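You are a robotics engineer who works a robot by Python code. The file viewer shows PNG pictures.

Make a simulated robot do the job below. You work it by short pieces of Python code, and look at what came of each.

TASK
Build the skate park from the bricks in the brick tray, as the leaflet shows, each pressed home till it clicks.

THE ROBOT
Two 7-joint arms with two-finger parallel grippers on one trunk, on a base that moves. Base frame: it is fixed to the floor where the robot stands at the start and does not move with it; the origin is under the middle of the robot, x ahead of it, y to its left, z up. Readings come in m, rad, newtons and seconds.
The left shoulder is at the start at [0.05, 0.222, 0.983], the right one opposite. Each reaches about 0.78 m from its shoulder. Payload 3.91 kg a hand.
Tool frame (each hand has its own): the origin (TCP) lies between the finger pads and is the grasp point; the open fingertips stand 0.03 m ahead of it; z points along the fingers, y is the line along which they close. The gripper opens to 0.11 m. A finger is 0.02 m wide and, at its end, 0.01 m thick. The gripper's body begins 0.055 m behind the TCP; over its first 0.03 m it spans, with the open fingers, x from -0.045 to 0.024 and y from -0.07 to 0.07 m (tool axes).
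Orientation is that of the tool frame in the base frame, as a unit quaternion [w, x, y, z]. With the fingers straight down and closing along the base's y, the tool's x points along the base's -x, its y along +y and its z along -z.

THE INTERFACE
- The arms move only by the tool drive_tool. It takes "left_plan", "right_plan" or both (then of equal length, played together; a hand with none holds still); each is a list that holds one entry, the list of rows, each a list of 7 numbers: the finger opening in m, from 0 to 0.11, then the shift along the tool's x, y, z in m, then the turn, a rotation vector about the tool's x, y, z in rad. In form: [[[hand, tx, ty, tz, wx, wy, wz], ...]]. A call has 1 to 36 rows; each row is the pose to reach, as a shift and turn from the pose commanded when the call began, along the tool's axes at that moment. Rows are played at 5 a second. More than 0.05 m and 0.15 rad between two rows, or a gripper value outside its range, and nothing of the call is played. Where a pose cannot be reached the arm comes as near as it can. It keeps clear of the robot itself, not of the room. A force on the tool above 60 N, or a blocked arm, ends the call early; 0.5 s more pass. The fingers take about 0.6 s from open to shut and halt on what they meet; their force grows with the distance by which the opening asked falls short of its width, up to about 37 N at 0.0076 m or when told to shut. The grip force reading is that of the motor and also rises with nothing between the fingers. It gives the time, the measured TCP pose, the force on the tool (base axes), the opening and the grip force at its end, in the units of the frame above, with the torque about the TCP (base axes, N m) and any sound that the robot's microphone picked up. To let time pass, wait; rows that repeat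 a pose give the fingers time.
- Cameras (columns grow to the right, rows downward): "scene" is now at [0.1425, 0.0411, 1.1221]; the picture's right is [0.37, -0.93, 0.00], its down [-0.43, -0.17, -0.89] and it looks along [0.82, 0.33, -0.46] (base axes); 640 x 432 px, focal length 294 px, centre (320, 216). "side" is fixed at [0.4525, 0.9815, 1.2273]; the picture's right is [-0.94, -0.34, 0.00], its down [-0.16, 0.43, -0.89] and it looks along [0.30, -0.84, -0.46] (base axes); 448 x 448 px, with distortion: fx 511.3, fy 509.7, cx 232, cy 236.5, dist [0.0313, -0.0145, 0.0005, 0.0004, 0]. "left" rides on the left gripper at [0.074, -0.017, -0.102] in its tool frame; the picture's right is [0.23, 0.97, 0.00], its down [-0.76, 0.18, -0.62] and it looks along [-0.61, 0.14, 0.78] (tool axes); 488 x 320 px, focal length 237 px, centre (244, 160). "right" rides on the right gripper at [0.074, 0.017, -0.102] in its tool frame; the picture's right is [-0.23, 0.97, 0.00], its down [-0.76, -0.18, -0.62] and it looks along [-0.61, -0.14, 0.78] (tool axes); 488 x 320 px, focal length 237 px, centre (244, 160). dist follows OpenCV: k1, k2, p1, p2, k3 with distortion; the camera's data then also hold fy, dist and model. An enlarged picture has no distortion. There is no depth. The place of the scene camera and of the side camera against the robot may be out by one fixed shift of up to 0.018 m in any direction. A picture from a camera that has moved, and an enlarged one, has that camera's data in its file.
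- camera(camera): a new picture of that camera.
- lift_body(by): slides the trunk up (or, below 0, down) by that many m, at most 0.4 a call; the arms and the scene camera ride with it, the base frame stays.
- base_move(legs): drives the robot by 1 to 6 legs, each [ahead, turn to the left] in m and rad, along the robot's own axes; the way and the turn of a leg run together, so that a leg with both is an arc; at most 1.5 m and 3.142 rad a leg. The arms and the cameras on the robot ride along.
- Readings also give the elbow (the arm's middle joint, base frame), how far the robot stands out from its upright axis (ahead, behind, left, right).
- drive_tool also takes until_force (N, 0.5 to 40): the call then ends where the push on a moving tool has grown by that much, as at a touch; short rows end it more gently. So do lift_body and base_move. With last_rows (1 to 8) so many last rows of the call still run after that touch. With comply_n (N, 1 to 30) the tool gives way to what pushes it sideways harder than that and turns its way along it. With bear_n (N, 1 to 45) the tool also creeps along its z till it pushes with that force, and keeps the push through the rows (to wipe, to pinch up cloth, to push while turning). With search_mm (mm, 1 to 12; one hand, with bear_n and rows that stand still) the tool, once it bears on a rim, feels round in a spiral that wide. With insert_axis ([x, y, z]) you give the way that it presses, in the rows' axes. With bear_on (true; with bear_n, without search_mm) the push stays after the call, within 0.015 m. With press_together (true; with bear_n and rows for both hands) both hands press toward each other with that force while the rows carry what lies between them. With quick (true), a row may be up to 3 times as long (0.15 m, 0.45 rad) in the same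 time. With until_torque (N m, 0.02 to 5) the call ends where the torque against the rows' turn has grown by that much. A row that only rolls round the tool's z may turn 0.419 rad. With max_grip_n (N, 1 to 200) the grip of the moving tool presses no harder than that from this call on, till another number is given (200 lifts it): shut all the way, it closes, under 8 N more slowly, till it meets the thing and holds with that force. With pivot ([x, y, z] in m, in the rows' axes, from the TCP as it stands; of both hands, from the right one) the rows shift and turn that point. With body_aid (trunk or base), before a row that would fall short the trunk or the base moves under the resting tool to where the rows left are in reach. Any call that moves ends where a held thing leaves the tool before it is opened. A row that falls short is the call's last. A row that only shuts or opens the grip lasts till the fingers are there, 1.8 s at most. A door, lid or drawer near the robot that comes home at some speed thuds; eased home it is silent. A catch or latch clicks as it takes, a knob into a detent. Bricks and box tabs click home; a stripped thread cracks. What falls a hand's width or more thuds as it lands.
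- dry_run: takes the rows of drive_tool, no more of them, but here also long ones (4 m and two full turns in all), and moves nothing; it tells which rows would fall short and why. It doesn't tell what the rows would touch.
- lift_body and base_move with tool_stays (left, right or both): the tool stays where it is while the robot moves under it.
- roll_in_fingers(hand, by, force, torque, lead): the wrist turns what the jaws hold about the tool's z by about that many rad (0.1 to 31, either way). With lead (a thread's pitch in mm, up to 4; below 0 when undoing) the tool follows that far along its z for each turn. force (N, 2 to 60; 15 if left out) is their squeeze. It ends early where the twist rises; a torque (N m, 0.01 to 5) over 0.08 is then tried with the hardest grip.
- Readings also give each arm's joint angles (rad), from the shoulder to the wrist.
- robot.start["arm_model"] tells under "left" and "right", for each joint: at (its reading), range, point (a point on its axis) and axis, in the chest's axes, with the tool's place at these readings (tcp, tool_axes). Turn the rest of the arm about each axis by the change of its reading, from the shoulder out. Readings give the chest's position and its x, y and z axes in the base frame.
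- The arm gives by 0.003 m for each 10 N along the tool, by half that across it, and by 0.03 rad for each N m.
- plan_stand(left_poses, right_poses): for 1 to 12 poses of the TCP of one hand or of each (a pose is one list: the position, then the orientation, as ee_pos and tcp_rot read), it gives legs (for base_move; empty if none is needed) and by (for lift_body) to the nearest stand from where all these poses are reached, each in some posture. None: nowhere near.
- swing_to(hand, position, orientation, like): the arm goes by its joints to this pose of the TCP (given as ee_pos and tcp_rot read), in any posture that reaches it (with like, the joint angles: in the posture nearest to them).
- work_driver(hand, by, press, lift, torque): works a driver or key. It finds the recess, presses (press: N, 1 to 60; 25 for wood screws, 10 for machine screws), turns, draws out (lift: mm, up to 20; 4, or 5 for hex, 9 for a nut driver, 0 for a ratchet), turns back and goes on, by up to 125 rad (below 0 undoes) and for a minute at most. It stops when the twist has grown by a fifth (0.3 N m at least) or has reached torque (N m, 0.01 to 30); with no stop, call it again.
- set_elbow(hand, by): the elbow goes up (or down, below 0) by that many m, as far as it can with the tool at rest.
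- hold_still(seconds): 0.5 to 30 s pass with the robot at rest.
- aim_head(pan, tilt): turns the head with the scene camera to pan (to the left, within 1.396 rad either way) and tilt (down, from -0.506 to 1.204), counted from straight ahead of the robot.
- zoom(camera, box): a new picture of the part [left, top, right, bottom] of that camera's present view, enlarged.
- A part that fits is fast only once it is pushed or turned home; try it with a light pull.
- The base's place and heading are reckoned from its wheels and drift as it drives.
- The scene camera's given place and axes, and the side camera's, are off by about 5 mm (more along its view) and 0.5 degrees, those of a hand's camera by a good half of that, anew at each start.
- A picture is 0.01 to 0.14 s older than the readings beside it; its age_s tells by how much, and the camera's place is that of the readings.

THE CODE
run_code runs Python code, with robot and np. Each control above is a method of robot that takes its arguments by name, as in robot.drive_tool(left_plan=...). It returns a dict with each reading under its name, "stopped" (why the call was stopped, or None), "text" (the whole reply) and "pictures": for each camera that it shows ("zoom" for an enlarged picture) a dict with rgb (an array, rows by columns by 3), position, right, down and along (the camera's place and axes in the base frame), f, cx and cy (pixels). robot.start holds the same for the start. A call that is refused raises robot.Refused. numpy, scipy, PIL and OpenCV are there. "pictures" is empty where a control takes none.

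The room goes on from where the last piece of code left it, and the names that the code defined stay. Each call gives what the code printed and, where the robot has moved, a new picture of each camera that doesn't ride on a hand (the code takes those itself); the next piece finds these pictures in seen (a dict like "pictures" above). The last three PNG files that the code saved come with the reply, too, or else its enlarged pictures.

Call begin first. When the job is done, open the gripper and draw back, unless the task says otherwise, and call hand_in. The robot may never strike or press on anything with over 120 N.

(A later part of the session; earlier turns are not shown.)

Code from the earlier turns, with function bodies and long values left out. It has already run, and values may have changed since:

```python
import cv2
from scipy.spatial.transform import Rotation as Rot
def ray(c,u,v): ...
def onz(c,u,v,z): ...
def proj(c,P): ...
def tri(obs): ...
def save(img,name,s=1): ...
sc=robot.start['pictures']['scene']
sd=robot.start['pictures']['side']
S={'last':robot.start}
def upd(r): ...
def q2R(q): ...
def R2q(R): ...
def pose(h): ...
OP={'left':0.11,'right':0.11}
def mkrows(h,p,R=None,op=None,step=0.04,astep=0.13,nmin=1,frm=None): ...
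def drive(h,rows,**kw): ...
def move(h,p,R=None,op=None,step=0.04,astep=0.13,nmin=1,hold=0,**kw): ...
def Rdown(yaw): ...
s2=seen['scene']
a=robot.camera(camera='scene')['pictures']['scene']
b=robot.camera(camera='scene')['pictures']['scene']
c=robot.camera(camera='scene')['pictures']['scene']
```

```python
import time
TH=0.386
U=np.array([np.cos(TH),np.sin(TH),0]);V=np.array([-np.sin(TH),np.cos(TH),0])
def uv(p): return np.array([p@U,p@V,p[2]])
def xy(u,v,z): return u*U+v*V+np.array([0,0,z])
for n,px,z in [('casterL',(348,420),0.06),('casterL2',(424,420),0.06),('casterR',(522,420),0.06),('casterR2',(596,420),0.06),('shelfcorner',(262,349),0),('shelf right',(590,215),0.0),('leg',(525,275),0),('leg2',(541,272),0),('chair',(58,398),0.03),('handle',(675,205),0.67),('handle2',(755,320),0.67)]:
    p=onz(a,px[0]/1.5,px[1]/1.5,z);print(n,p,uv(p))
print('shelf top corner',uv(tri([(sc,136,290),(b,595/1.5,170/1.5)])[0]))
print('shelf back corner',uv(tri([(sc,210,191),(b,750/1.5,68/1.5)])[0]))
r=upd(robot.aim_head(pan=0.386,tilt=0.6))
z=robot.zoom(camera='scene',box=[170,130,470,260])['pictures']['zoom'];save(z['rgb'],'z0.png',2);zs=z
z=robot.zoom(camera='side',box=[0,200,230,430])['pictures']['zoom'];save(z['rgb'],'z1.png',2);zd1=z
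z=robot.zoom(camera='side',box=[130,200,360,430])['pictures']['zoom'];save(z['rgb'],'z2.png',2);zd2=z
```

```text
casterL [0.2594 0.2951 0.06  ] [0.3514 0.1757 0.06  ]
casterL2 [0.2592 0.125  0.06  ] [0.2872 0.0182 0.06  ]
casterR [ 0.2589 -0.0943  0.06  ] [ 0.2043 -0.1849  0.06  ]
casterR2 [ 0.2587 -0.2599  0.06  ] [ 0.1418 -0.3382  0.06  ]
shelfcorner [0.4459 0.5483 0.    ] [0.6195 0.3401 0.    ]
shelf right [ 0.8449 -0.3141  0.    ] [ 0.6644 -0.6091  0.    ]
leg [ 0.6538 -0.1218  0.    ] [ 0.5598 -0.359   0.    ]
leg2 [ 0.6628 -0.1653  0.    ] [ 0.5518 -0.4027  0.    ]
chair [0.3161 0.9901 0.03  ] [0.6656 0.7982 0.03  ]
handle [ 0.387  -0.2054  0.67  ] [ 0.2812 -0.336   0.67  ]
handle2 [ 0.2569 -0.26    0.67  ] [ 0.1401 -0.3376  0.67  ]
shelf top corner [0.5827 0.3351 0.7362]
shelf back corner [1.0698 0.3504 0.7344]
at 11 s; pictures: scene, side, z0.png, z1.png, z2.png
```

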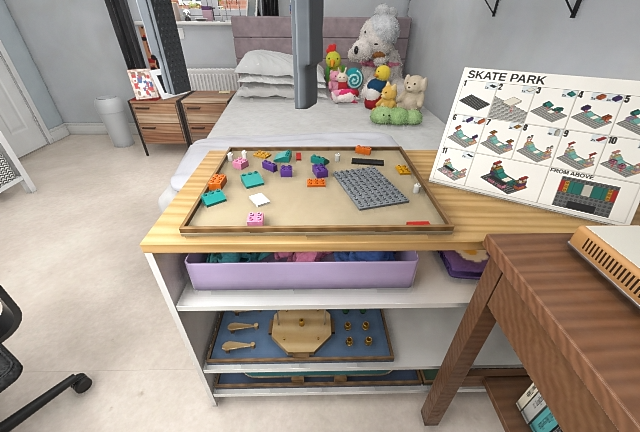

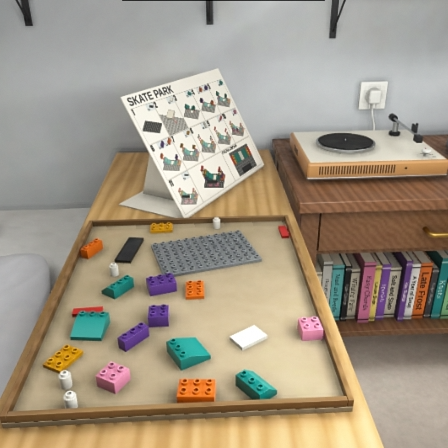

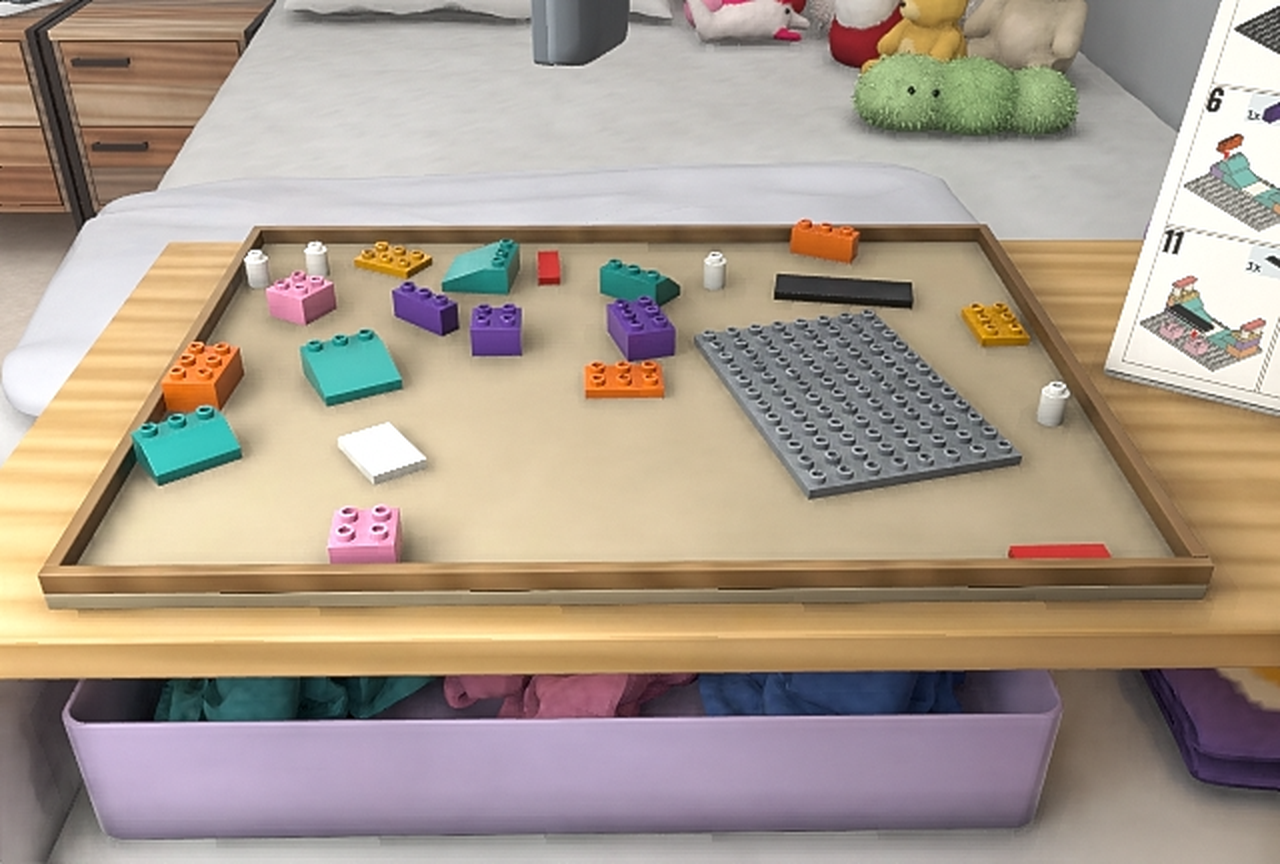

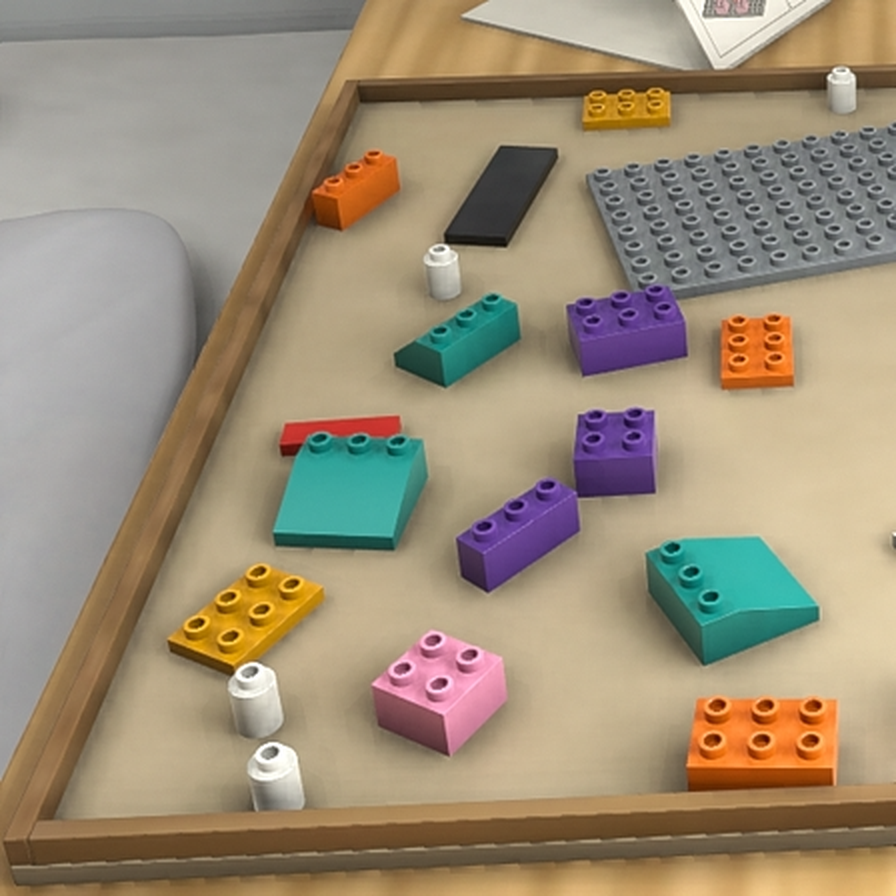

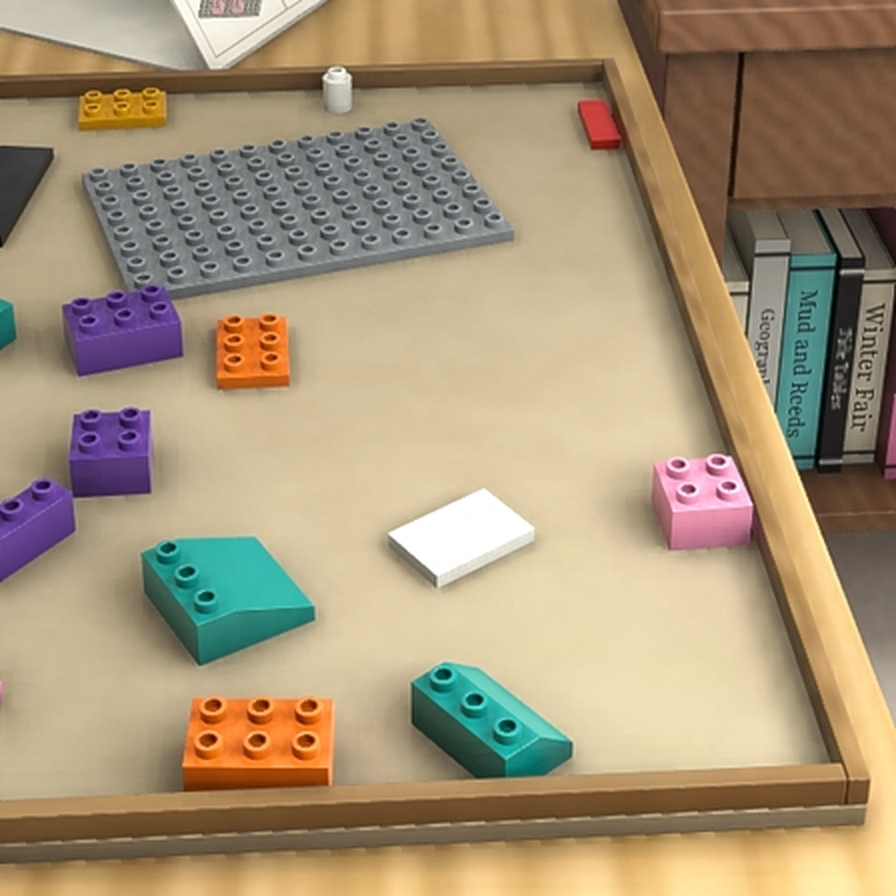

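```python
items={'round1':((257,268),zd1,(274,778)),'round2':((316,258),zd1,(256,700)),'round3':((714,270),zd1,(442,272)),'round4':((1052,403),zd1,(841,90)),
'pinkA':((301,291),zd1,(440,680)),'pinkB':((365,527),zd2,(702,492)),'yelA':((393,258),zd1,(246,612)),'yelB':((995,322),zd1,(627,107)),
's33A':((485,265),zd1,(350,490)),'s33B':((350,365),zd1,(725,595)),'s23A':((637,280),zd1,(462,337)),'s23B':((185,443),zd2,(487,720)),
'redA':((548,265),zd1,(341,428)),'redB':((1059,553),zd2,(599,122)),'pur13':((425,305),zd1,(517,530)),'or13':((824,240),zd1,(356,188)),
'pur23':((640,325),zd1,(627,327)),'or23':((203,372),zd1,(762,740)),'white':((382,450),zd2,(462,535)),'black':((844,288),zd1,(502,194)),
'xpur22':((497,328),zd1,(615,447)),'xorpl':((624,377),zd1,(757,347)),
'pl0':((809,493),zd2,(513,232)),'pl1':((1021,455),zd2,(427,120)),'pl2':((872,313),zd2,(82,175)),
'trayFL':((39,574),zd2,(869,780)),'trayFR':((1213,560),zd2,(615,58)),'trayBL':((255,227),zd1,(3,842)),'trayBR':((988,225),zd1,(348,80))}
P0={}
for n,(pa,c2,pb) in items.items():
    p,e=tri([(zs,pa[0]/2,pa[1]/2),(c2,pb[0]/2,pb[1]/2)]);P0[n]=p;print(n,uv(p),round(e[0],4))
print(np.linalg.norm(P0['pl0']-P0['pl1'])/8,np.linalg.norm(P0['pl2']-P0['pl1'])/12)
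AM=robot.start['arm_model']
def fk(h,q):
    m=AM[h];R=np.eye(3);t=np.zeros(3);pts=[]
    for i in range(7):
        ax=np.array(m['axis'][i]);ax/=np.linalg.norm(ax);p=np.array(m['point'][i])
        Ri=Rot.from_rotvec(ax*(q[i]-m['at'][i])).as_matrix()
        pts.append(R@p+t)
        t=R@(p-Ri@p)+t;R=R@Ri
    return R@np.array(m['tcp'])+t,R@np.array(m['tool_axes']).T,pts
p,R,pts=fk('right',S['last']['right_joint angles']);print(p+S['last']['chest position'],S['last']['right_ee_pos'],R)
p,R,pts=fk('right',np.zeros(7));print(p,R,np.array(pts))
p,R,pts=fk('left',np.zeros(7));print(p,R,np.array(pts))
```

```text
round1 [0.9718 0.2554 0.7558] 0.0022
round2 [0.9873 0.2177 0.7557] 0.0034
round3 [ 0.9716 -0.0666  0.753 ] 0.0034
round4 [ 0.7835 -0.2548  0.7515] 0.0022
pinkA [0.9258 0.2141 0.7582] 0.0028
pinkB [0.648  0.121  0.7575] 0.0024
yelA [1.0042 0.1657 0.7492] 0.0028
yelB [ 0.9012 -0.2497  0.7466] 0.0029
s33A [0.9812 0.0966 0.7522] 0.0041
s33B [0.832  0.1645 0.7506] 0.0032
s23A [ 0.9542 -0.0119  0.7525] 0.0039
s23B [0.7394 0.2368 0.7524] 0.0009
redA [0.9938 0.0518 0.7484] 0.0024
redB [ 0.6422 -0.2209  0.7458] 0.0022
pur13 [0.9114 0.1289 0.7544] 0.0029
or13 [ 1.0282 -0.1513  0.7526] 0.0033
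pur23 [ 0.8817 -0.0142  0.7536] 0.0032
or23 [0.8153 0.2477 0.7569] 0.0008
white [0.7408 0.1294 0.7459] 0.002
black [ 0.9572 -0.1569  0.7452] 0.0039
xpur22 [0.8787 0.0776 0.754 ] 0.0022
xorpl [ 0.8241 -0.0047  0.747 ] 0.0025
pl0 [ 0.6993 -0.1045  0.7445] 0.0016
pl1 [ 0.7349 -0.2256  0.7461] 0.0018
pl2 [ 0.9154 -0.1705  0.7467] 0.0027
trayFL [0.6188 0.2696 0.7528] 0.0004
trayFR [ 0.6249 -0.2878  0.7534] 0.0029
trayBL [1.0501 0.2771 0.7549] 0.003
trayBR [ 1.0587 -0.2802  0.7522] 0.0036
0.015785117599976382 0.01573194671239467
[ 0.2338 -0.2733  1.0749] [0.2346, -0.2738, 1.0749] [[-1.     -0.0008 -0.0009]
 [-0.0008  1.      0.0015]
 [ 0.0009  0.0015 -1.    ]]
[ 0.0501 -0.2222 -0.7756] [[-1.      0.0001 -0.    ]
 [ 0.0001  1.      0.0001]
 [ 0.      0.0001 -1.    ]] [[ 0.05   -0.1578  0.    ]
 [ 0.05   -0.2222  0.    ]
 [ 0.05   -0.2223 -0.0893]
 [ 0.07   -0.2222 -0.2976]
 [ 0.05   -0.2222 -0.3898]
 [ 0.05   -0.2222 -0.5856]
 [ 0.0501 -0.2222 -0.6406]]
[ 0.0502  0.2223 -0.7756] [[-1.     -0.0001  0.0001]
 [-0.0001  1.      0.0002]
 [-0.0001  0.0002 -1.    ]] [[ 0.05    0.1578  0.    ]
 [ 0.05    0.2222  0.    ]
 [ 0.05    0.2222 -0.0893]
 [ 0.0701  0.2222 -0.2976]
 [ 0.0502  0.2222 -0.3897]
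 [ 0.0502  0.2222 -0.5856]
 [ 0.0502  0.2222 -0.6406]]
at 11 s; pictures: none, as the robot has not moved
```

```python
sdd=seen['side']
def onv(c,u,v,vv):
    o,d=ray(c,u,v);return uv(o+d*(vv-o@V)/(d@V))
for vv in (-0.36,-0.40,-0.45,-0.5):
    print(vv,onv(a,590/1.5,205/1.5,vv),onv(a,750/1.5,480/1.5,vv),onv(sdd,380,334,vv))
r=upd(robot.aim_head(pan=1.39,tilt=0.3));b=robot.camera(camera='scene')['pictures']['scene'];save(b['rgb'],'b.png',1.5)
r=upd(robot.aim_head(pan=-1.39,tilt=0.3));c=robot.camera(camera='scene')['pictures']['scene'];save(c['rgb'],'c.png',1.5)
r=upd(robot.aim_head(pan=0.8,tilt=0.8))
```

```text
-0.36 [ 0.4241 -0.36    0.4776] [-0.0166 -0.36    0.469 ] [ 0.3436 -0.36    0.3554]
-0.4 [ 0.465  -0.4     0.4055] [-0.0306 -0.4     0.3958] [ 0.3274 -0.4     0.3237]
-0.45 [ 0.5161 -0.45    0.3153] [-0.0482 -0.45    0.3043] [ 0.3071 -0.45    0.284 ]
-0.5 [ 0.5672 -0.5     0.2251] [-0.0657 -0.5     0.2128] [ 0.2869 -0.5     0.2443]
at 18 s; pictures: scene, side, b.png, c.png
```

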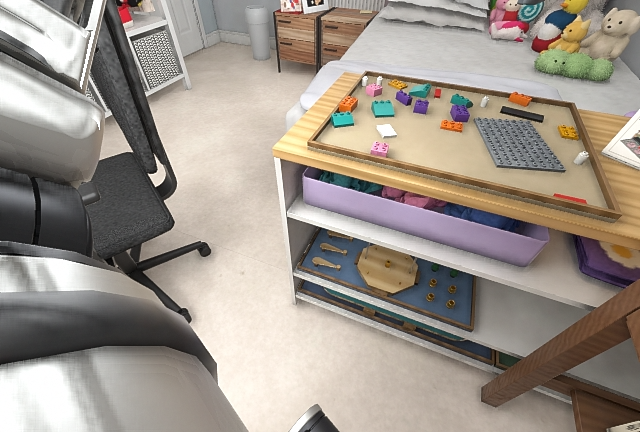

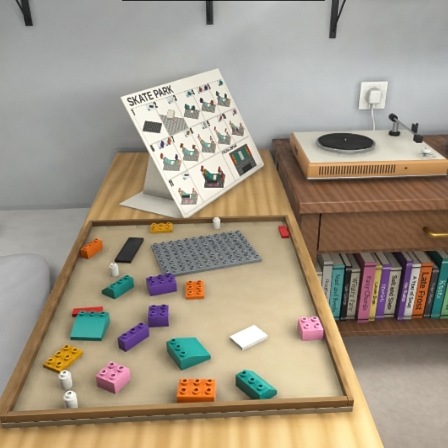

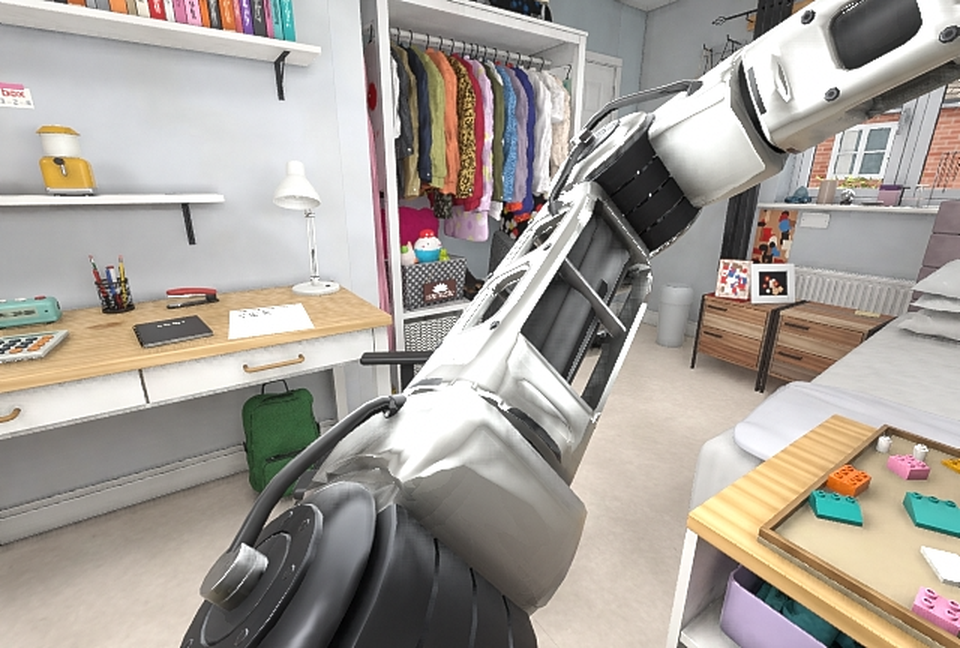

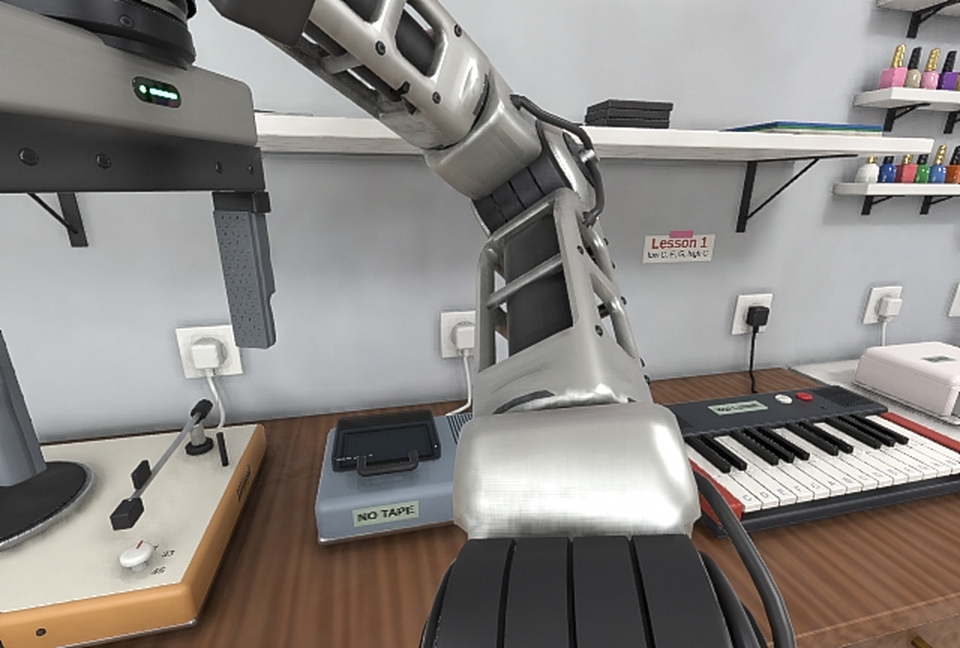

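```python
s3=seen['scene']
for n,px,z in [('caster1',(205,250),0.03),('caster2',(185,316),0.03),('hub',(128,268),0.1),('seat',(173,222),0.48),('seat2',(95,258),0.48),('back',(172,190),0.5),('wheel',(318,405),0.1),('wheel',(338,430),0.1),('shelfcorner',(297,305),0)]:
    p=onz(s3,*px,z);print(n,p,uv(p))
print(robot.plan_stand(left_poses=[list(P0['or13']+[0,0,0.03])+R2q(Rdown(0.5))])['text'])
print(robot.plan_stand(right_poses=[list(P0['or13']+[0,0,0.03])+R2q(Rdown(0.5))])['text'])
```

```text
caster1 [0.3064 1.0181 0.03  ] [0.6672 0.8278 0.03  ]
caster2 [0.0946 0.7867 0.03  ] [0.3838 0.6932 0.03  ]
hub [0.0265 1.0891 0.1   ] [0.4346 0.999  0.1   ]
seat [0.2069 0.7687 0.48  ] [0.4811 0.6343 0.48  ]
seat2 [0.0087 0.7869 0.48  ] [0.3043 0.7258 0.48  ]
back [0.2618 0.8771 0.5   ] [0.5727 0.714  0.5   ]
wheel [0.2439 0.2169 0.1   ] [0.3076 0.1091 0.1   ]
wheel [0.2422 0.1361 0.1   ] [0.2756 0.0348 0.1   ]
shelfcorner [0.4364 0.5373 0.    ] [0.6066 0.3335 0.    ]
legs: [[0.3, 0.0], [0.0, -1.047]]
by: 0.0
legs: [[0.3, 0.0], [0.0, 1.571]]
by: 0.0
at 18 s; pictures: scene, side
```

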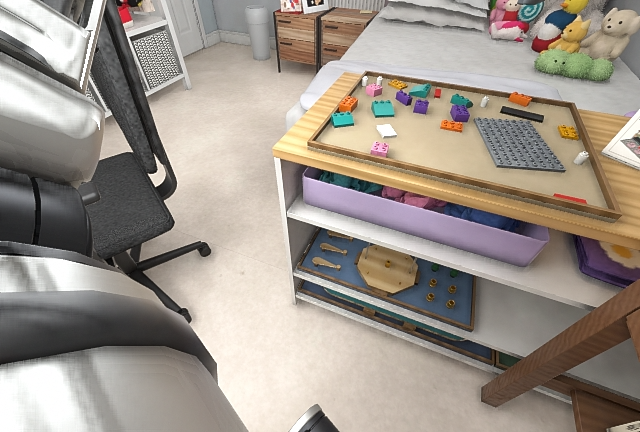

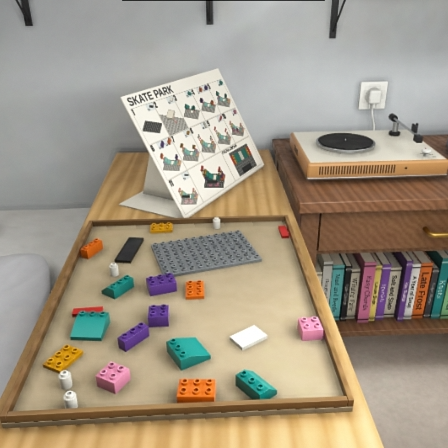

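```python
def rows_yaw(h,p,dyaw,op=None,step=0.04,astep=0.14):
    p0,R0=pose(h);d=R0.T@(np.array(p)-p0);op=OP[h] if op is None else op
    n=max(1,int(np.ceil(np.linalg.norm(d)/step)),int(np.ceil(abs(dyaw)/astep)))
    w=R0.T@np.array([0,0,dyaw])
    return [[op]+list(map(float,d*(i+1)/n))+list(map(float,w*(i+1)/n)) for i in range(n)]
for dy in (-2.2,2.2,3.1,-3.1):
    print(dy,robot.dry_run(left_plan=[rows_yaw('left',[0.40,0.33,1.05],dy)])['text'])
```

```text
-2.2 every row is in reach
2.2 every row is in reach
3.1 left hand would fall short: row 20, 21, 22, 23 (row 20: joint 3, 7 at its end (1 is at the shoulder); short by 0.004 m and 0.122 rad; another posture of the arm reaches the last pose; with body_aid the robot looks for a place from which the rows are in reach)
-3.1 every row is in reach
at 18 s; pictures: scene, side
```

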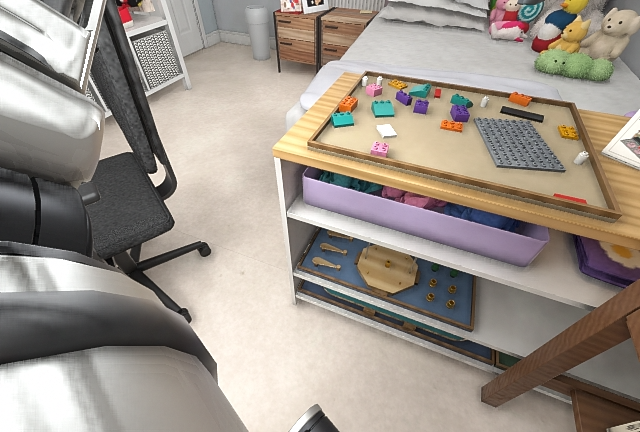

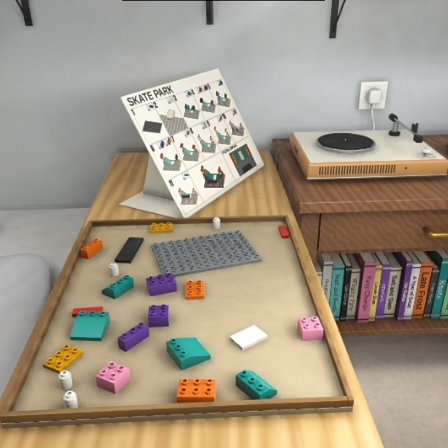

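```python
r=drive('left',rows_yaw('left',[0.40,0.33,1.05],-2.5))
L1=robot.camera(camera='left')['pictures']['left'];save(L1['rgb'],'l1.png',2)
r=drive('left',rows_yaw('left',[0.15,0.55,1.05],0.3));print(r['text'])
r=drive('left',rows_yaw('left',[0.15,0.55,1.05],0.5))
L2=robot.camera(camera='left')['pictures']['left'];save(L2['rgb'],'l2.png',2)
for x in (L1,L2): print({k:v for k,v in x.items() if k!='rgb'})
```

```text
t: 22.7
left_ee_pos: [0.3271, 0.3951, 1.0486]
left_tcp_rot: [0.003, 0.934, 0.356, -0.002]
left_ft_force: [0.4, -0.9, -0.6]
left_ft_torque: [0.0, 0.0, 0.03]
left_grip_width: 0.1097
left_grasp_force: 0.2
left_joint angles: [2.957, 1.173, -2.388, 1.71, 2.089, -2.012, -1.963]
left_elbow: [0.0874, 0.4911, 1.104]
left hand out of reach, approached as far as the arm can: row 3 (row 3: joint 1, 6 at its end (1 is at the shoulder); short by 0.012 m and 0.017 rad)
right_ee_pos: [0.2347, -0.2739, 1.0749]
right_tcp_rot: [0.0, 0.0, 1.0, 0.001]
right_ft_force: [-0.6, 0.9, -0.4]
right_ft_torque: [-0.01, -0.01, 0.02]
right_grip_width: 0.1101
right_grasp_force: 0.1
right_joint angles: [2.946, 1.11, -2.026, 2.039, -0.668, 2.014, -2.136]
right_elbow: [0.0889, -0.4797, 1.1255]
left joints allow a turn about the tool's z of: [1.047, -4.887]
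trunk travel left (down, up): [-0.225, 0.257]
robot x, y, heading: [-0.0036, -0.0038, -0.0]
stands out: [0.392, 0.293, 0.559, 0.55]
chest position: [-0.001, -0.0004, 0.9833]
chest axes: [[1.0, -0.0001, -0.0001], [0.0001, 1.0, 0.0001], [0.0001, -0.0001, 1.0]]
head pan, tilt: [0.798, 0.798]
{'position': array([0.4536, 0.3882, 1.1504]), 'right': array([ 0.7631, -0.6462, -0.0017]), 'down': array([-0.503 , -0.5957,  0.6263]), 'along': array([-0.4057, -0.4771, -0.7797]), 'f': 237.2, 'cx': 244.0, 'cy': 160.0, 'age_s': 0.047}
{'position': array([0.3713, 0.4598, 1.15  ]), 'right': array([ 0.8233, -0.5676,  0.0012]), 'down': array([-0.4432, -0.6413,  0.6263]), 'along': array([-0.3547, -0.5162, -0.7795]), 'f': 237.2, 'cx': 244.0, 'cy': 160.0, 'age_s': 0.032}
at 23 s; pictures: scene, side, l1.png, l2.png
```

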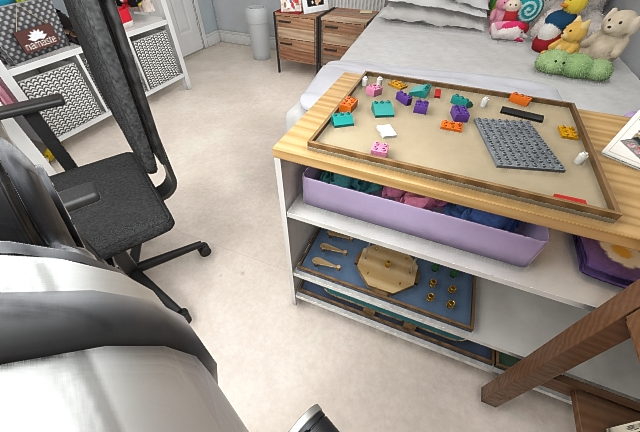

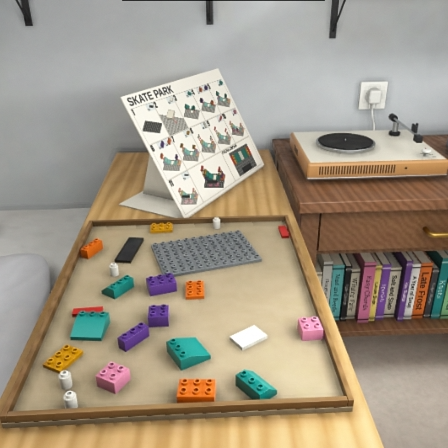

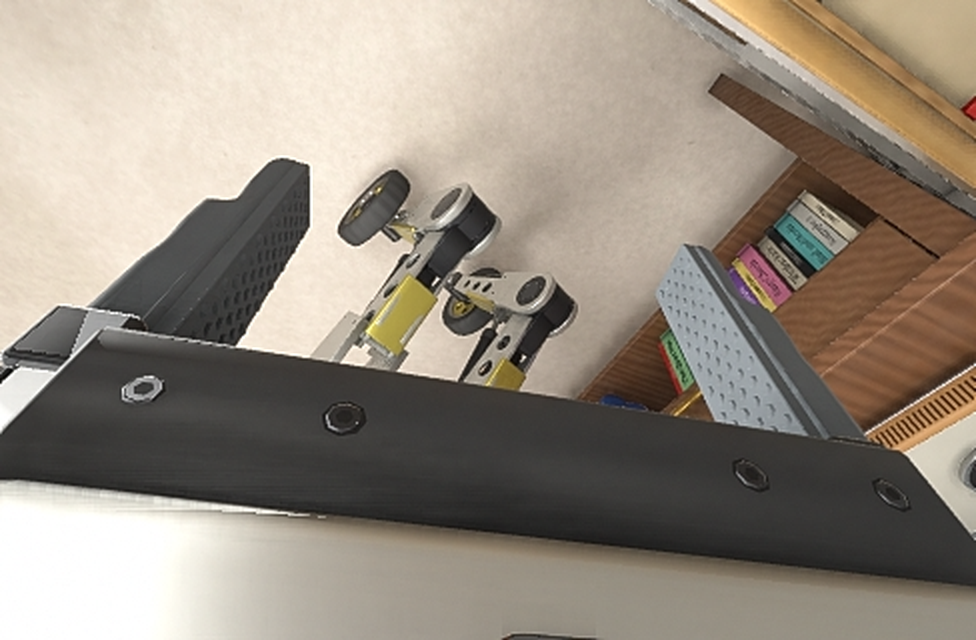

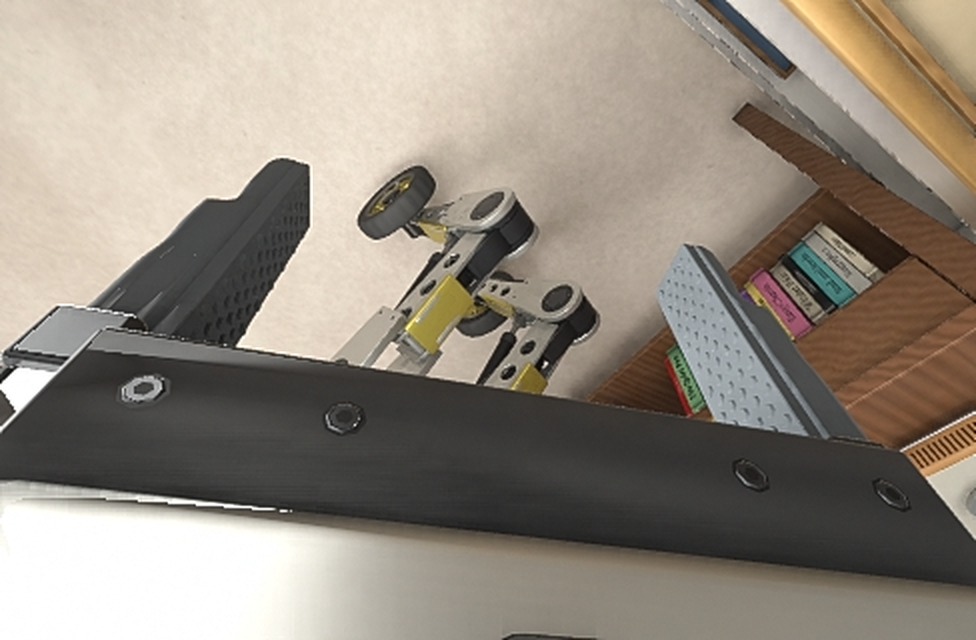

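```python
print('wheel hub',tri([(L1,364/2,203/2),(L2,388/2,198/2)]),onz(L1,364/2,203/2,0.1))
print('knee',tri([(L1,447/2,202/2),(L2,485/2,206/2)]))
print('knee r',tri([(L1,530/2,291/2),(L2,557/2,298/2)]))
from scipy.optimize import least_squares
def ik(h,p,R,q0=None,tries=6,seed=0):
    rg=np.array(AM[h]['range']);rs=np.random.RandomState(seed);best=None
    mid=rg.mean(1);half=(rg[:,1]-rg[:,0])/2
    for k in range(tries):
        q=np.array(q0) if (q0 is not None and k==0) else mid+half*rs.uniform(-.7,.7,7)
        q=np.clip(q,rg[:,0]+1e-3,rg[:,1]-1e-3)
        def f(q):
            pp,RR,_=fk(h,q)
            return np.r_[(pp-p)*100,Rot.from_matrix(RR@R.T).as_rotvec()*20,0.05*((q-mid)/half)**3]
        s=least_squares(f,q,bounds=(rg[:,0],rg[:,1]),max_nfev=60)
        if best is None or s.cost<best.cost:best=s
        if q0 is not None and k==0 and np.linalg.norm(s.fun[:6])<0.02:break
    return best.x,np.linalg.norm(best.fun[:3])/100
def tochest(p,cu,cv,hd,cz):
    c=xy(cu,cv,cz);return Rot.from_euler('z',-(TH+hd)).as_matrix()@(p-c)
for n in ['or13','yelA','round1','s23B','pinkB','white','redB','pl0','pl2','yelB']:
    p=tochest(P0[n]+[0,0,0.02],0.28,0.08,-np.pi/2+0.15,1.0)
    q,e=ik('left',p,Rdown(0),tries=3);print(n,p,q,round(e,4),fk('left',q)[2][3])
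```

```text
wheel hub (array([-0.0808,  0.2078,  0.1179]), [np.float64(0.002838038169145103), np.float64(0.002838038169145033)]) [-0.0876  0.2068  0.1   ]
knee (array([0.1538, 0.1516, 0.3458]), [np.float64(0.00218518369469089), np.float64(0.0021851836946909986)])
knee r (array([ 0.1729, -0.0666,  0.4027]), [np.float64(0.00029912185990922543), np.float64(0.00029912185990934703)])
or13 [ 0.3405  0.7053 -0.2274] [ 1.3321  1.3618 -1.397   0.6873 -1.5557  1.4948  2.4623] 0.0 [ 0.1296  0.5093 -0.0158]
yelA [ 0.0235  0.7289 -0.2308] [2.0553 1.0763 1.6565 1.1797 1.1401 1.1988 0.9778] 0.0 [0.1601 0.4937 0.0561]
round1 [-0.0701  0.7102 -0.2242] [2.0939 1.2196 1.4636 1.2153 1.2614 1.2759 0.7432] 0.0 [0.1213 0.5086 0.0437]
s23B [-0.0864  0.4776 -0.2276] [ 2.104   0.9766  1.4276  2.2376  1.525   1.1516 -0.0846] 0.0 [0.1778 0.48   0.0788]
pinkB [ 0.0145  0.37   -0.2225] [-0.0732  2.5656 -1.8026  2.5133  0.7035  0.3133  0.6618] 0.0337 [0.0629 0.4007 0.2387]
white [ 0.0201  0.463  -0.2341] [2.0738 0.5977 1.6778 2.4119 1.5769 1.0012 0.153 ] 0.0 [0.2567 0.4063 0.1114]
redB [ 0.3516  0.3132 -0.2342] [ 1.3275  1.3286 -1.4622  2.1329  1.4535 -1.4939  0.8056] 0.0 [ 0.1386  0.5064 -0.0197]
pl0 [ 0.2451  0.387  -0.2355] [ 0.5345  1.9246 -0.9124  2.3632  1.5448 -1.1133  0.5586] 0.0 [0.0156 0.5069 0.0822]
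pl2 [ 0.3426  0.5909 -0.2333] [-0.1894  1.7593 -0.1898  1.4063  1.8298 -1.2326 -0.2089] 0.0 [0.0792 0.5153 0.0474]
yelB [ 0.4189  0.565  -0.2334] [-0.8781  2.0145  0.3034  1.204   2.101  -1.1303 -0.2275] 0.0 [0.1648 0.4884 0.0703]
at 23 s; pictures: none, as the robot has not moved
```

```python
r=drive('left',rows_yaw('left',[0.38,0.28,1.05],1.2));print(r['left_ee_pos'],r['left_joint angles'])
r=upd(robot.base_move(legs=[[0,0.386],[0.24,0]]));print(r['text'])
r=upd(robot.aim_head(pan=0,tilt=1.2))
```

```text
[0.3796, 0.2785, 1.0494] [2.641, 0.881, -2.135, 1.677, 2.222, -1.824, -0.511]
t: 28.5
left_ee_pos: [0.4713, 0.4894, 1.0492]
left_tcp_rot: [0.001, 0.401, 0.916, 0.002]
left_ft_force: [0.3, 0.3, -1.0]
left_ft_torque: [0.0, -0.02, 0.01]
left_grip_width: 0.1097
left_grasp_force: 0.0
left_joint angles: [2.639, 0.881, -2.133, 1.677, 2.22, -1.826, -0.515]
left_elbow: [0.2029, 0.557, 1.1573]
right_ee_pos: [0.542, -0.0776, 1.0765]
right_tcp_rot: [0.0, -0.189, 0.982, 0.001]
right_ft_force: [0.4, 0.4, -0.1]
right_ft_torque: [0.02, 0.03, -0.01]
right_grip_width: 0.1101
right_grasp_force: 0.1
right_joint angles: [2.946, 1.108, -2.025, 2.037, -0.668, 2.016, -2.138]
right_elbow: [0.4837, -0.3209, 1.1258]
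trunk travel left (down, up): [-0.224, 0.258]
robot x, y, heading: [0.2243, 0.092, 0.375]
stands out: [0.449, 0.293, 0.514, 0.549]
chest position: [0.2222, 0.0898, 0.9825]
chest axes: [[0.9282, 0.372, -0.0002], [-0.372, 0.9282, 0.0], [0.0002, 0.0001, 1.0]]
head pan, tilt: [0.798, 0.798]
at 30 s; pictures: scene, side
```

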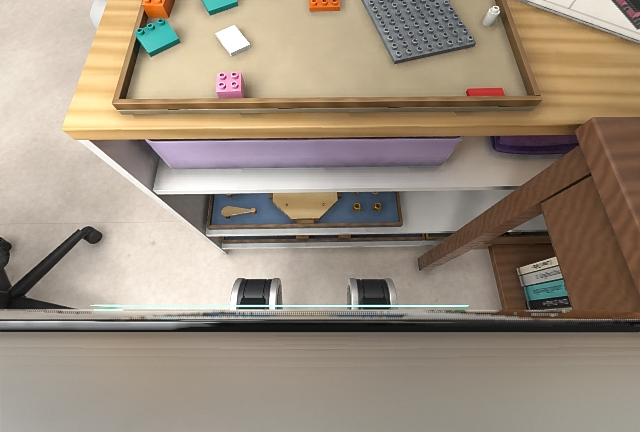

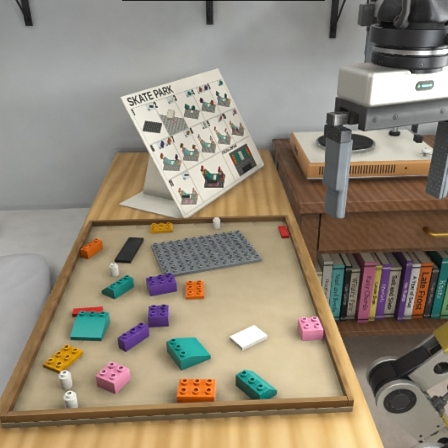

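```python
r=upd(robot.base_move(legs=[[0.065,0]]));print(r['stopped'],r['robot x, y, heading'],uv(np.array(r['chest position'])))
r=upd(robot.aim_head(pan=0,tilt=0.75))
def rectify(c,u0,u1,v0,v1,z,res=0.0005,grid=0.05):
    # picture: up = +u, left = +v
    us=np.arange(u1,u0,-res);vs=np.arange(v1,v0,-res)
    UU,VV=np.meshgrid(us,vs,indexing='ij')
    P=UU[...,None]*U+VV[...,None]*V+np.array([0,0,z])
    px=proj(c,P).astype(np.float32)
    im=cv2.remap(np.ascontiguousarray(c['rgb']),px[...,0],px[...,1],cv2.INTER_CUBIC)
    if grid:
        for g in np.arange(np.ceil(u0/grid)*grid,u1,grid):
            y=int((u1-g)/res);cv2.line(im,(0,y),(12,y),(255,0,0),1);cv2.putText(im,f'{g:.2f}',(14,y+4),0,0.4,(255,0,0),1)
        for g in np.arange(np.ceil(v0/grid)*grid,v1,grid):
            x=int((v1-g)/res);cv2.line(im,(x,0),(x,12),(255,0,0),1);cv2.putText(im,f'{g:.2f}',(x-15,24),0,0.4,(255,0,0),1)
    return im
s=robot.camera(camera='scene')['pictures']['scene']
cs=proj(s,np.array([P0[k] for k in ('trayFL','trayFR','trayBL','trayBR')]));print(cs)
z=robot.zoom(camera='scene',box=[max(0,cs[:,0].min()-10),cs[:,1].min()-10,min(640,cs[:,0].max()+10),cs[:,1].max()+10])['pictures']['zoom']
save(rectify(z,0.6,1.08,-0.3,0.3,0.742),'top.png')
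```

```text
None [0.2779, 0.1152, 0.381] [ 0.3038 -0.0009  0.9818]
[[ 99.0876 321.1976]
 [549.583  315.1083]
 [198.1163 143.5898]
 [438.961  142.4383]]
at 32 s; pictures: scene, side, top.png
```

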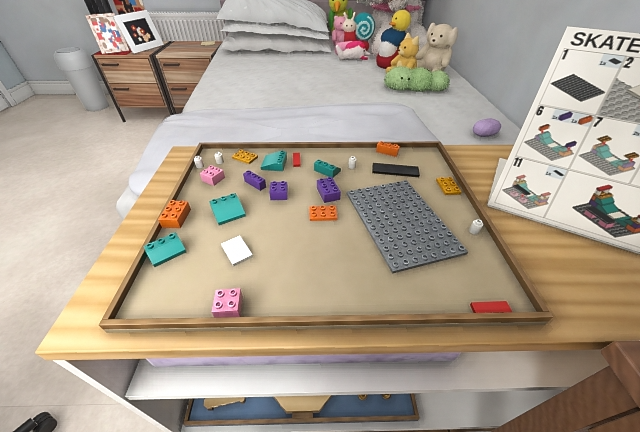

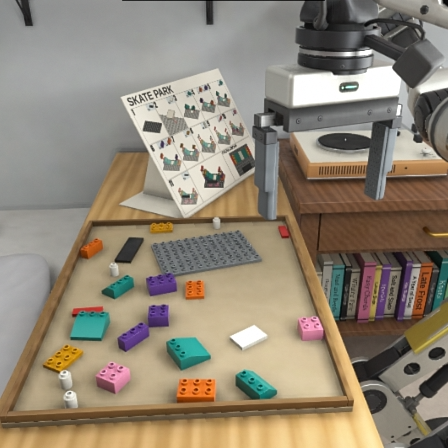

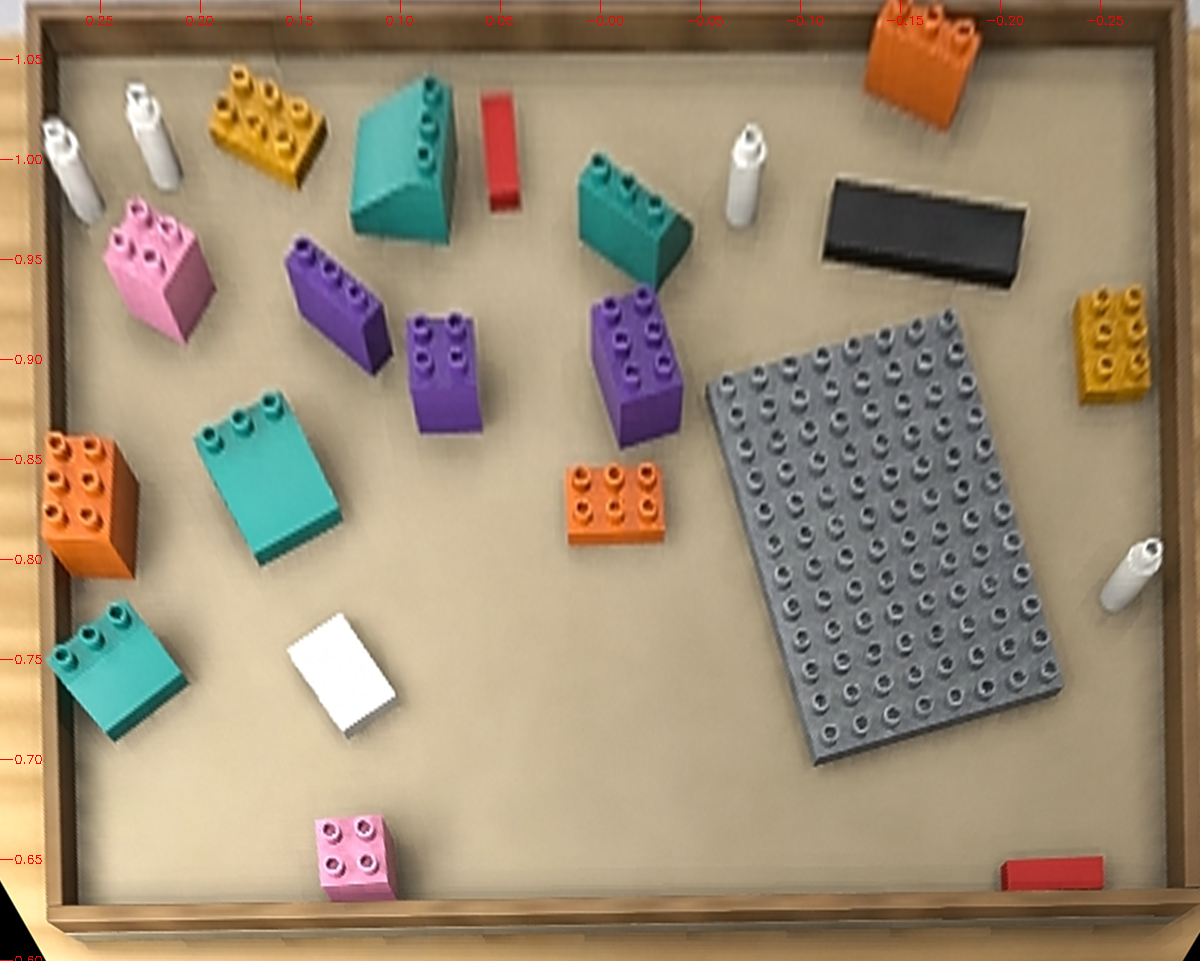

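```python
r=upd(robot.base_move(legs=[[0,-0.5]]));print(r['stopped'],r['robot x, y, heading'],uv(np.array(r['chest position'])))
r=upd(robot.base_move(legs=[[0,-0.46]]));print(r['text'],uv(np.array(r['chest position'])))
r=upd(robot.aim_head(pan=0.8,tilt=0.75))
```

```text
None [0.2808, 0.1145, -0.119] [ 0.304  -0.0009  0.9818]
t: 36.2
left_ee_pos: [0.7505, 0.1447, 1.0496]
left_tcp_rot: [0.002, 0.774, 0.633, 0.001]
left_ft_force: [0.2, -0.4, -0.2]
left_ft_torque: [0.03, 0.02, 0.01]
left_grip_width: 0.1097
left_grasp_force: 0.0
left_joint angles: [2.637, 0.881, -2.131, 1.676, 2.22, -1.827, -0.513]
left_elbow: [0.6493, 0.4014, 1.1558]
right_ee_pos: [0.3329, -0.2429, 1.0762]
right_tcp_rot: [0.0, 0.279, 0.96, 0.001]
right_ft_force: [-0.2, 0.4, -0.6]
right_ft_torque: [0.0, -0.01, 0.0]
right_grip_width: 0.1101
right_grasp_force: 0.0
right_joint angles: [2.946, 1.108, -2.025, 2.037, -0.668, 2.016, -2.138]
right_elbow: [0.0987, -0.3392, 1.1271]
trunk travel left (down, up): [-0.224, 0.258]
robot x, y, heading: [0.2764, 0.1171, -0.569]
stands out: [0.449, 0.293, 0.514, 0.549]
chest position: [0.282, 0.1137, 0.9818]
chest axes: [[0.844, -0.5363, 0.0001], [0.5363, 0.844, -0.0002], [0.0001, 0.0002, 1.0]]
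head pan, tilt: [0.002, 0.75] [ 0.3041 -0.0008  0.9818]
at 38 s; pictures: scene, side
```

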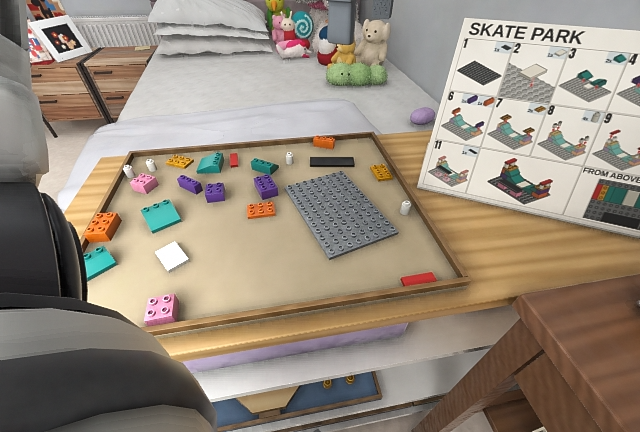

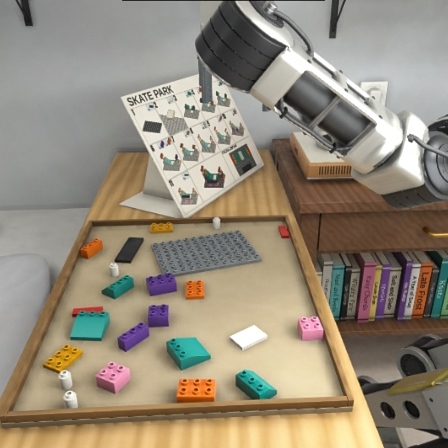

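```python
H='left'
def wrap(a): return (a+np.pi)%(2*np.pi)-np.pi
def yawof(R): return np.arctan2(-R[1,0],-R[0,0])
def shoulder():
    r=S['last'];return np.array(r['chest position'])+np.array(r['chest axes']).T@np.array([0.05,0.2222,0])
def plan_rows(p,yaw,op=None,step=0.035,astep=0.12,dy=None,Rt=None):
    p0,R0=pose(H);op=OP[H] if op is None else op
    y0=yawof(R0)
    if dy is None: dy=wrap(yaw-y0)
    p=np.array(p,float)
    Rt=Rdown(yaw) if Rt is None else Rt
    # residual tilt after the pure yaw
    Rres=Rot.from_matrix((Rot.from_euler('z',dy).as_matrix()@R0).T@Rt).as_rotvec()
    n=max(1,int(np.ceil(np.linalg.norm(p-p0)/step)),int(np.ceil((abs(dy)+np.linalg.norm(Rres))/astep)))
    n=min(n,36)
    rows=[]
    for i in range(1,n+1):
        s=i/n
        Ri=Rot.from_euler('z',dy*s).as_matrix()@R0@Rot.from_rotvec(Rres*s).as_matrix()
        rows.append([float(op)]+list(map(float,R0.T@(p-p0)*s))+list(map(float,Rot.from_matrix(R0.T@Ri).as_rotvec())))
    return rows
def j7pred(p,dy):
    p0,R0=pose(H);s=shoulder()
    a0=np.arctan2(*(p0-s)[1::-1]);a1=np.arctan2(*(np.array(p)-s)[1::-1])
    return S['last']['left_joint angles'][6]+dy-wrap(a1-a0)
def goto(p,yaw=None,op=None,step=0.035,check=True,Rt=None,**kw):
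    p0,R0=pose(H);y0=yawof(R0)
    if yaw is None: yaw=y0
    dy=wrap(yaw-y0)
    if abs(dy)>0.3:
        dy=min([dy,dy-2*np.pi,dy+2*np.pi],key=lambda d:max(abs(j7pred(p,d)),2.3)+0.01*abs(d))
    if abs(dy)>3.0:
        mid=(p0+np.array(p))/2
        drive(H,plan_rows(mid,y0+dy/2,op,step,dy=dy/2))
        dy=wrap(yaw-yawof(pose(H)[1]))
    rows=plan_rows(p,yaw,op,step,dy=dy,Rt=Rt)
    if check and len(rows)>1:
        t=robot.dry_run(left_plan=[rows])['text']
        if 'every row is in reach' not in t: raise RuntimeError(t)
    r=drive(H,rows,**kw)
    if 'out of reach' in r['text']: print('OUT OF REACH',[l for l in r['text'].split('\n') if 'out of reach' in l])
    return r
def st():
    r=S['last'];p,R=pose(H)
    print('p',p,'uv',uv(p),'yaw %.4f'%yawof(R),'zaxis',R[:,2],'w',r['left_grip_width'],'gf',r['left_grasp_force'],'F',r['left_ft_force'],'q',r['left_joint angles'],'elb',r['left_elbow'])
PC=(P0['pl0']+P0['pl2'])/2;print(PC,uv(PC),uv(shoulder()))
r=goto([PC[0],PC[1],0.90],0.683);st()
r=goto([PC[0],PC[1],0.84],0.683);st()
c=robot.camera(camera='left')['pictures']['left'];save(c['rgb'],'l.png',2)
z=robot.zoom(camera='left',box=[170,20,320,120]);print(z['text'],z['pictures']['zoom']['rgb'].shape,{k:v for k,v in z['pictures']['zoom'].items() if k!='rgb'});save(z['pictures']['zoom']['rgb'],'z.png',2)
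```

```text
[0.7997 0.1766 0.7456] [ 0.8074 -0.1375  0.7456] [0.514  0.087  0.9818]
p [0.801  0.1764 0.9004] uv [ 0.8085 -0.1381  0.9004] yaw 0.6897 zaxis [-0.0019 -0.0007 -1.    ] w 0.1097 gf 0.0 F [-0.9, 0.0, -0.1] q [2.334, 1.129, -2.155, 1.84, 1.895, -1.611, 1.88] elb [0.676, 0.4358, 1.0734]
p [0.7995 0.1771 0.8397] uv [ 0.8074 -0.1369  0.8397] yaw 0.6789 zaxis [ 0.0006  0.0044 -1.    ] w 0.1097 gf 0.0 F [0.1, 0.0, 0.6] q [2.18, 1.173, -2.147, 1.902, 1.78, -1.499, 1.899] elb [0.685, 0.4401, 1.0482]
3.20 times; it has an f, cx and cy of its own (320, 488, 3) {'position': array([0.7532, 0.1176, 0.9422]), 'right': array([-0.7885,  0.615 ,  0.004 ]), 'down': array([0.482 , 0.6139, 0.6252]), 'along': array([ 0.382 ,  0.4949, -0.7805]), 'f': 759.0, 'cx': 240.8, 'cy': 448.0, 'age_s': 0.037}
at 43 s; pictures: scene, side, l.png, z.png
```

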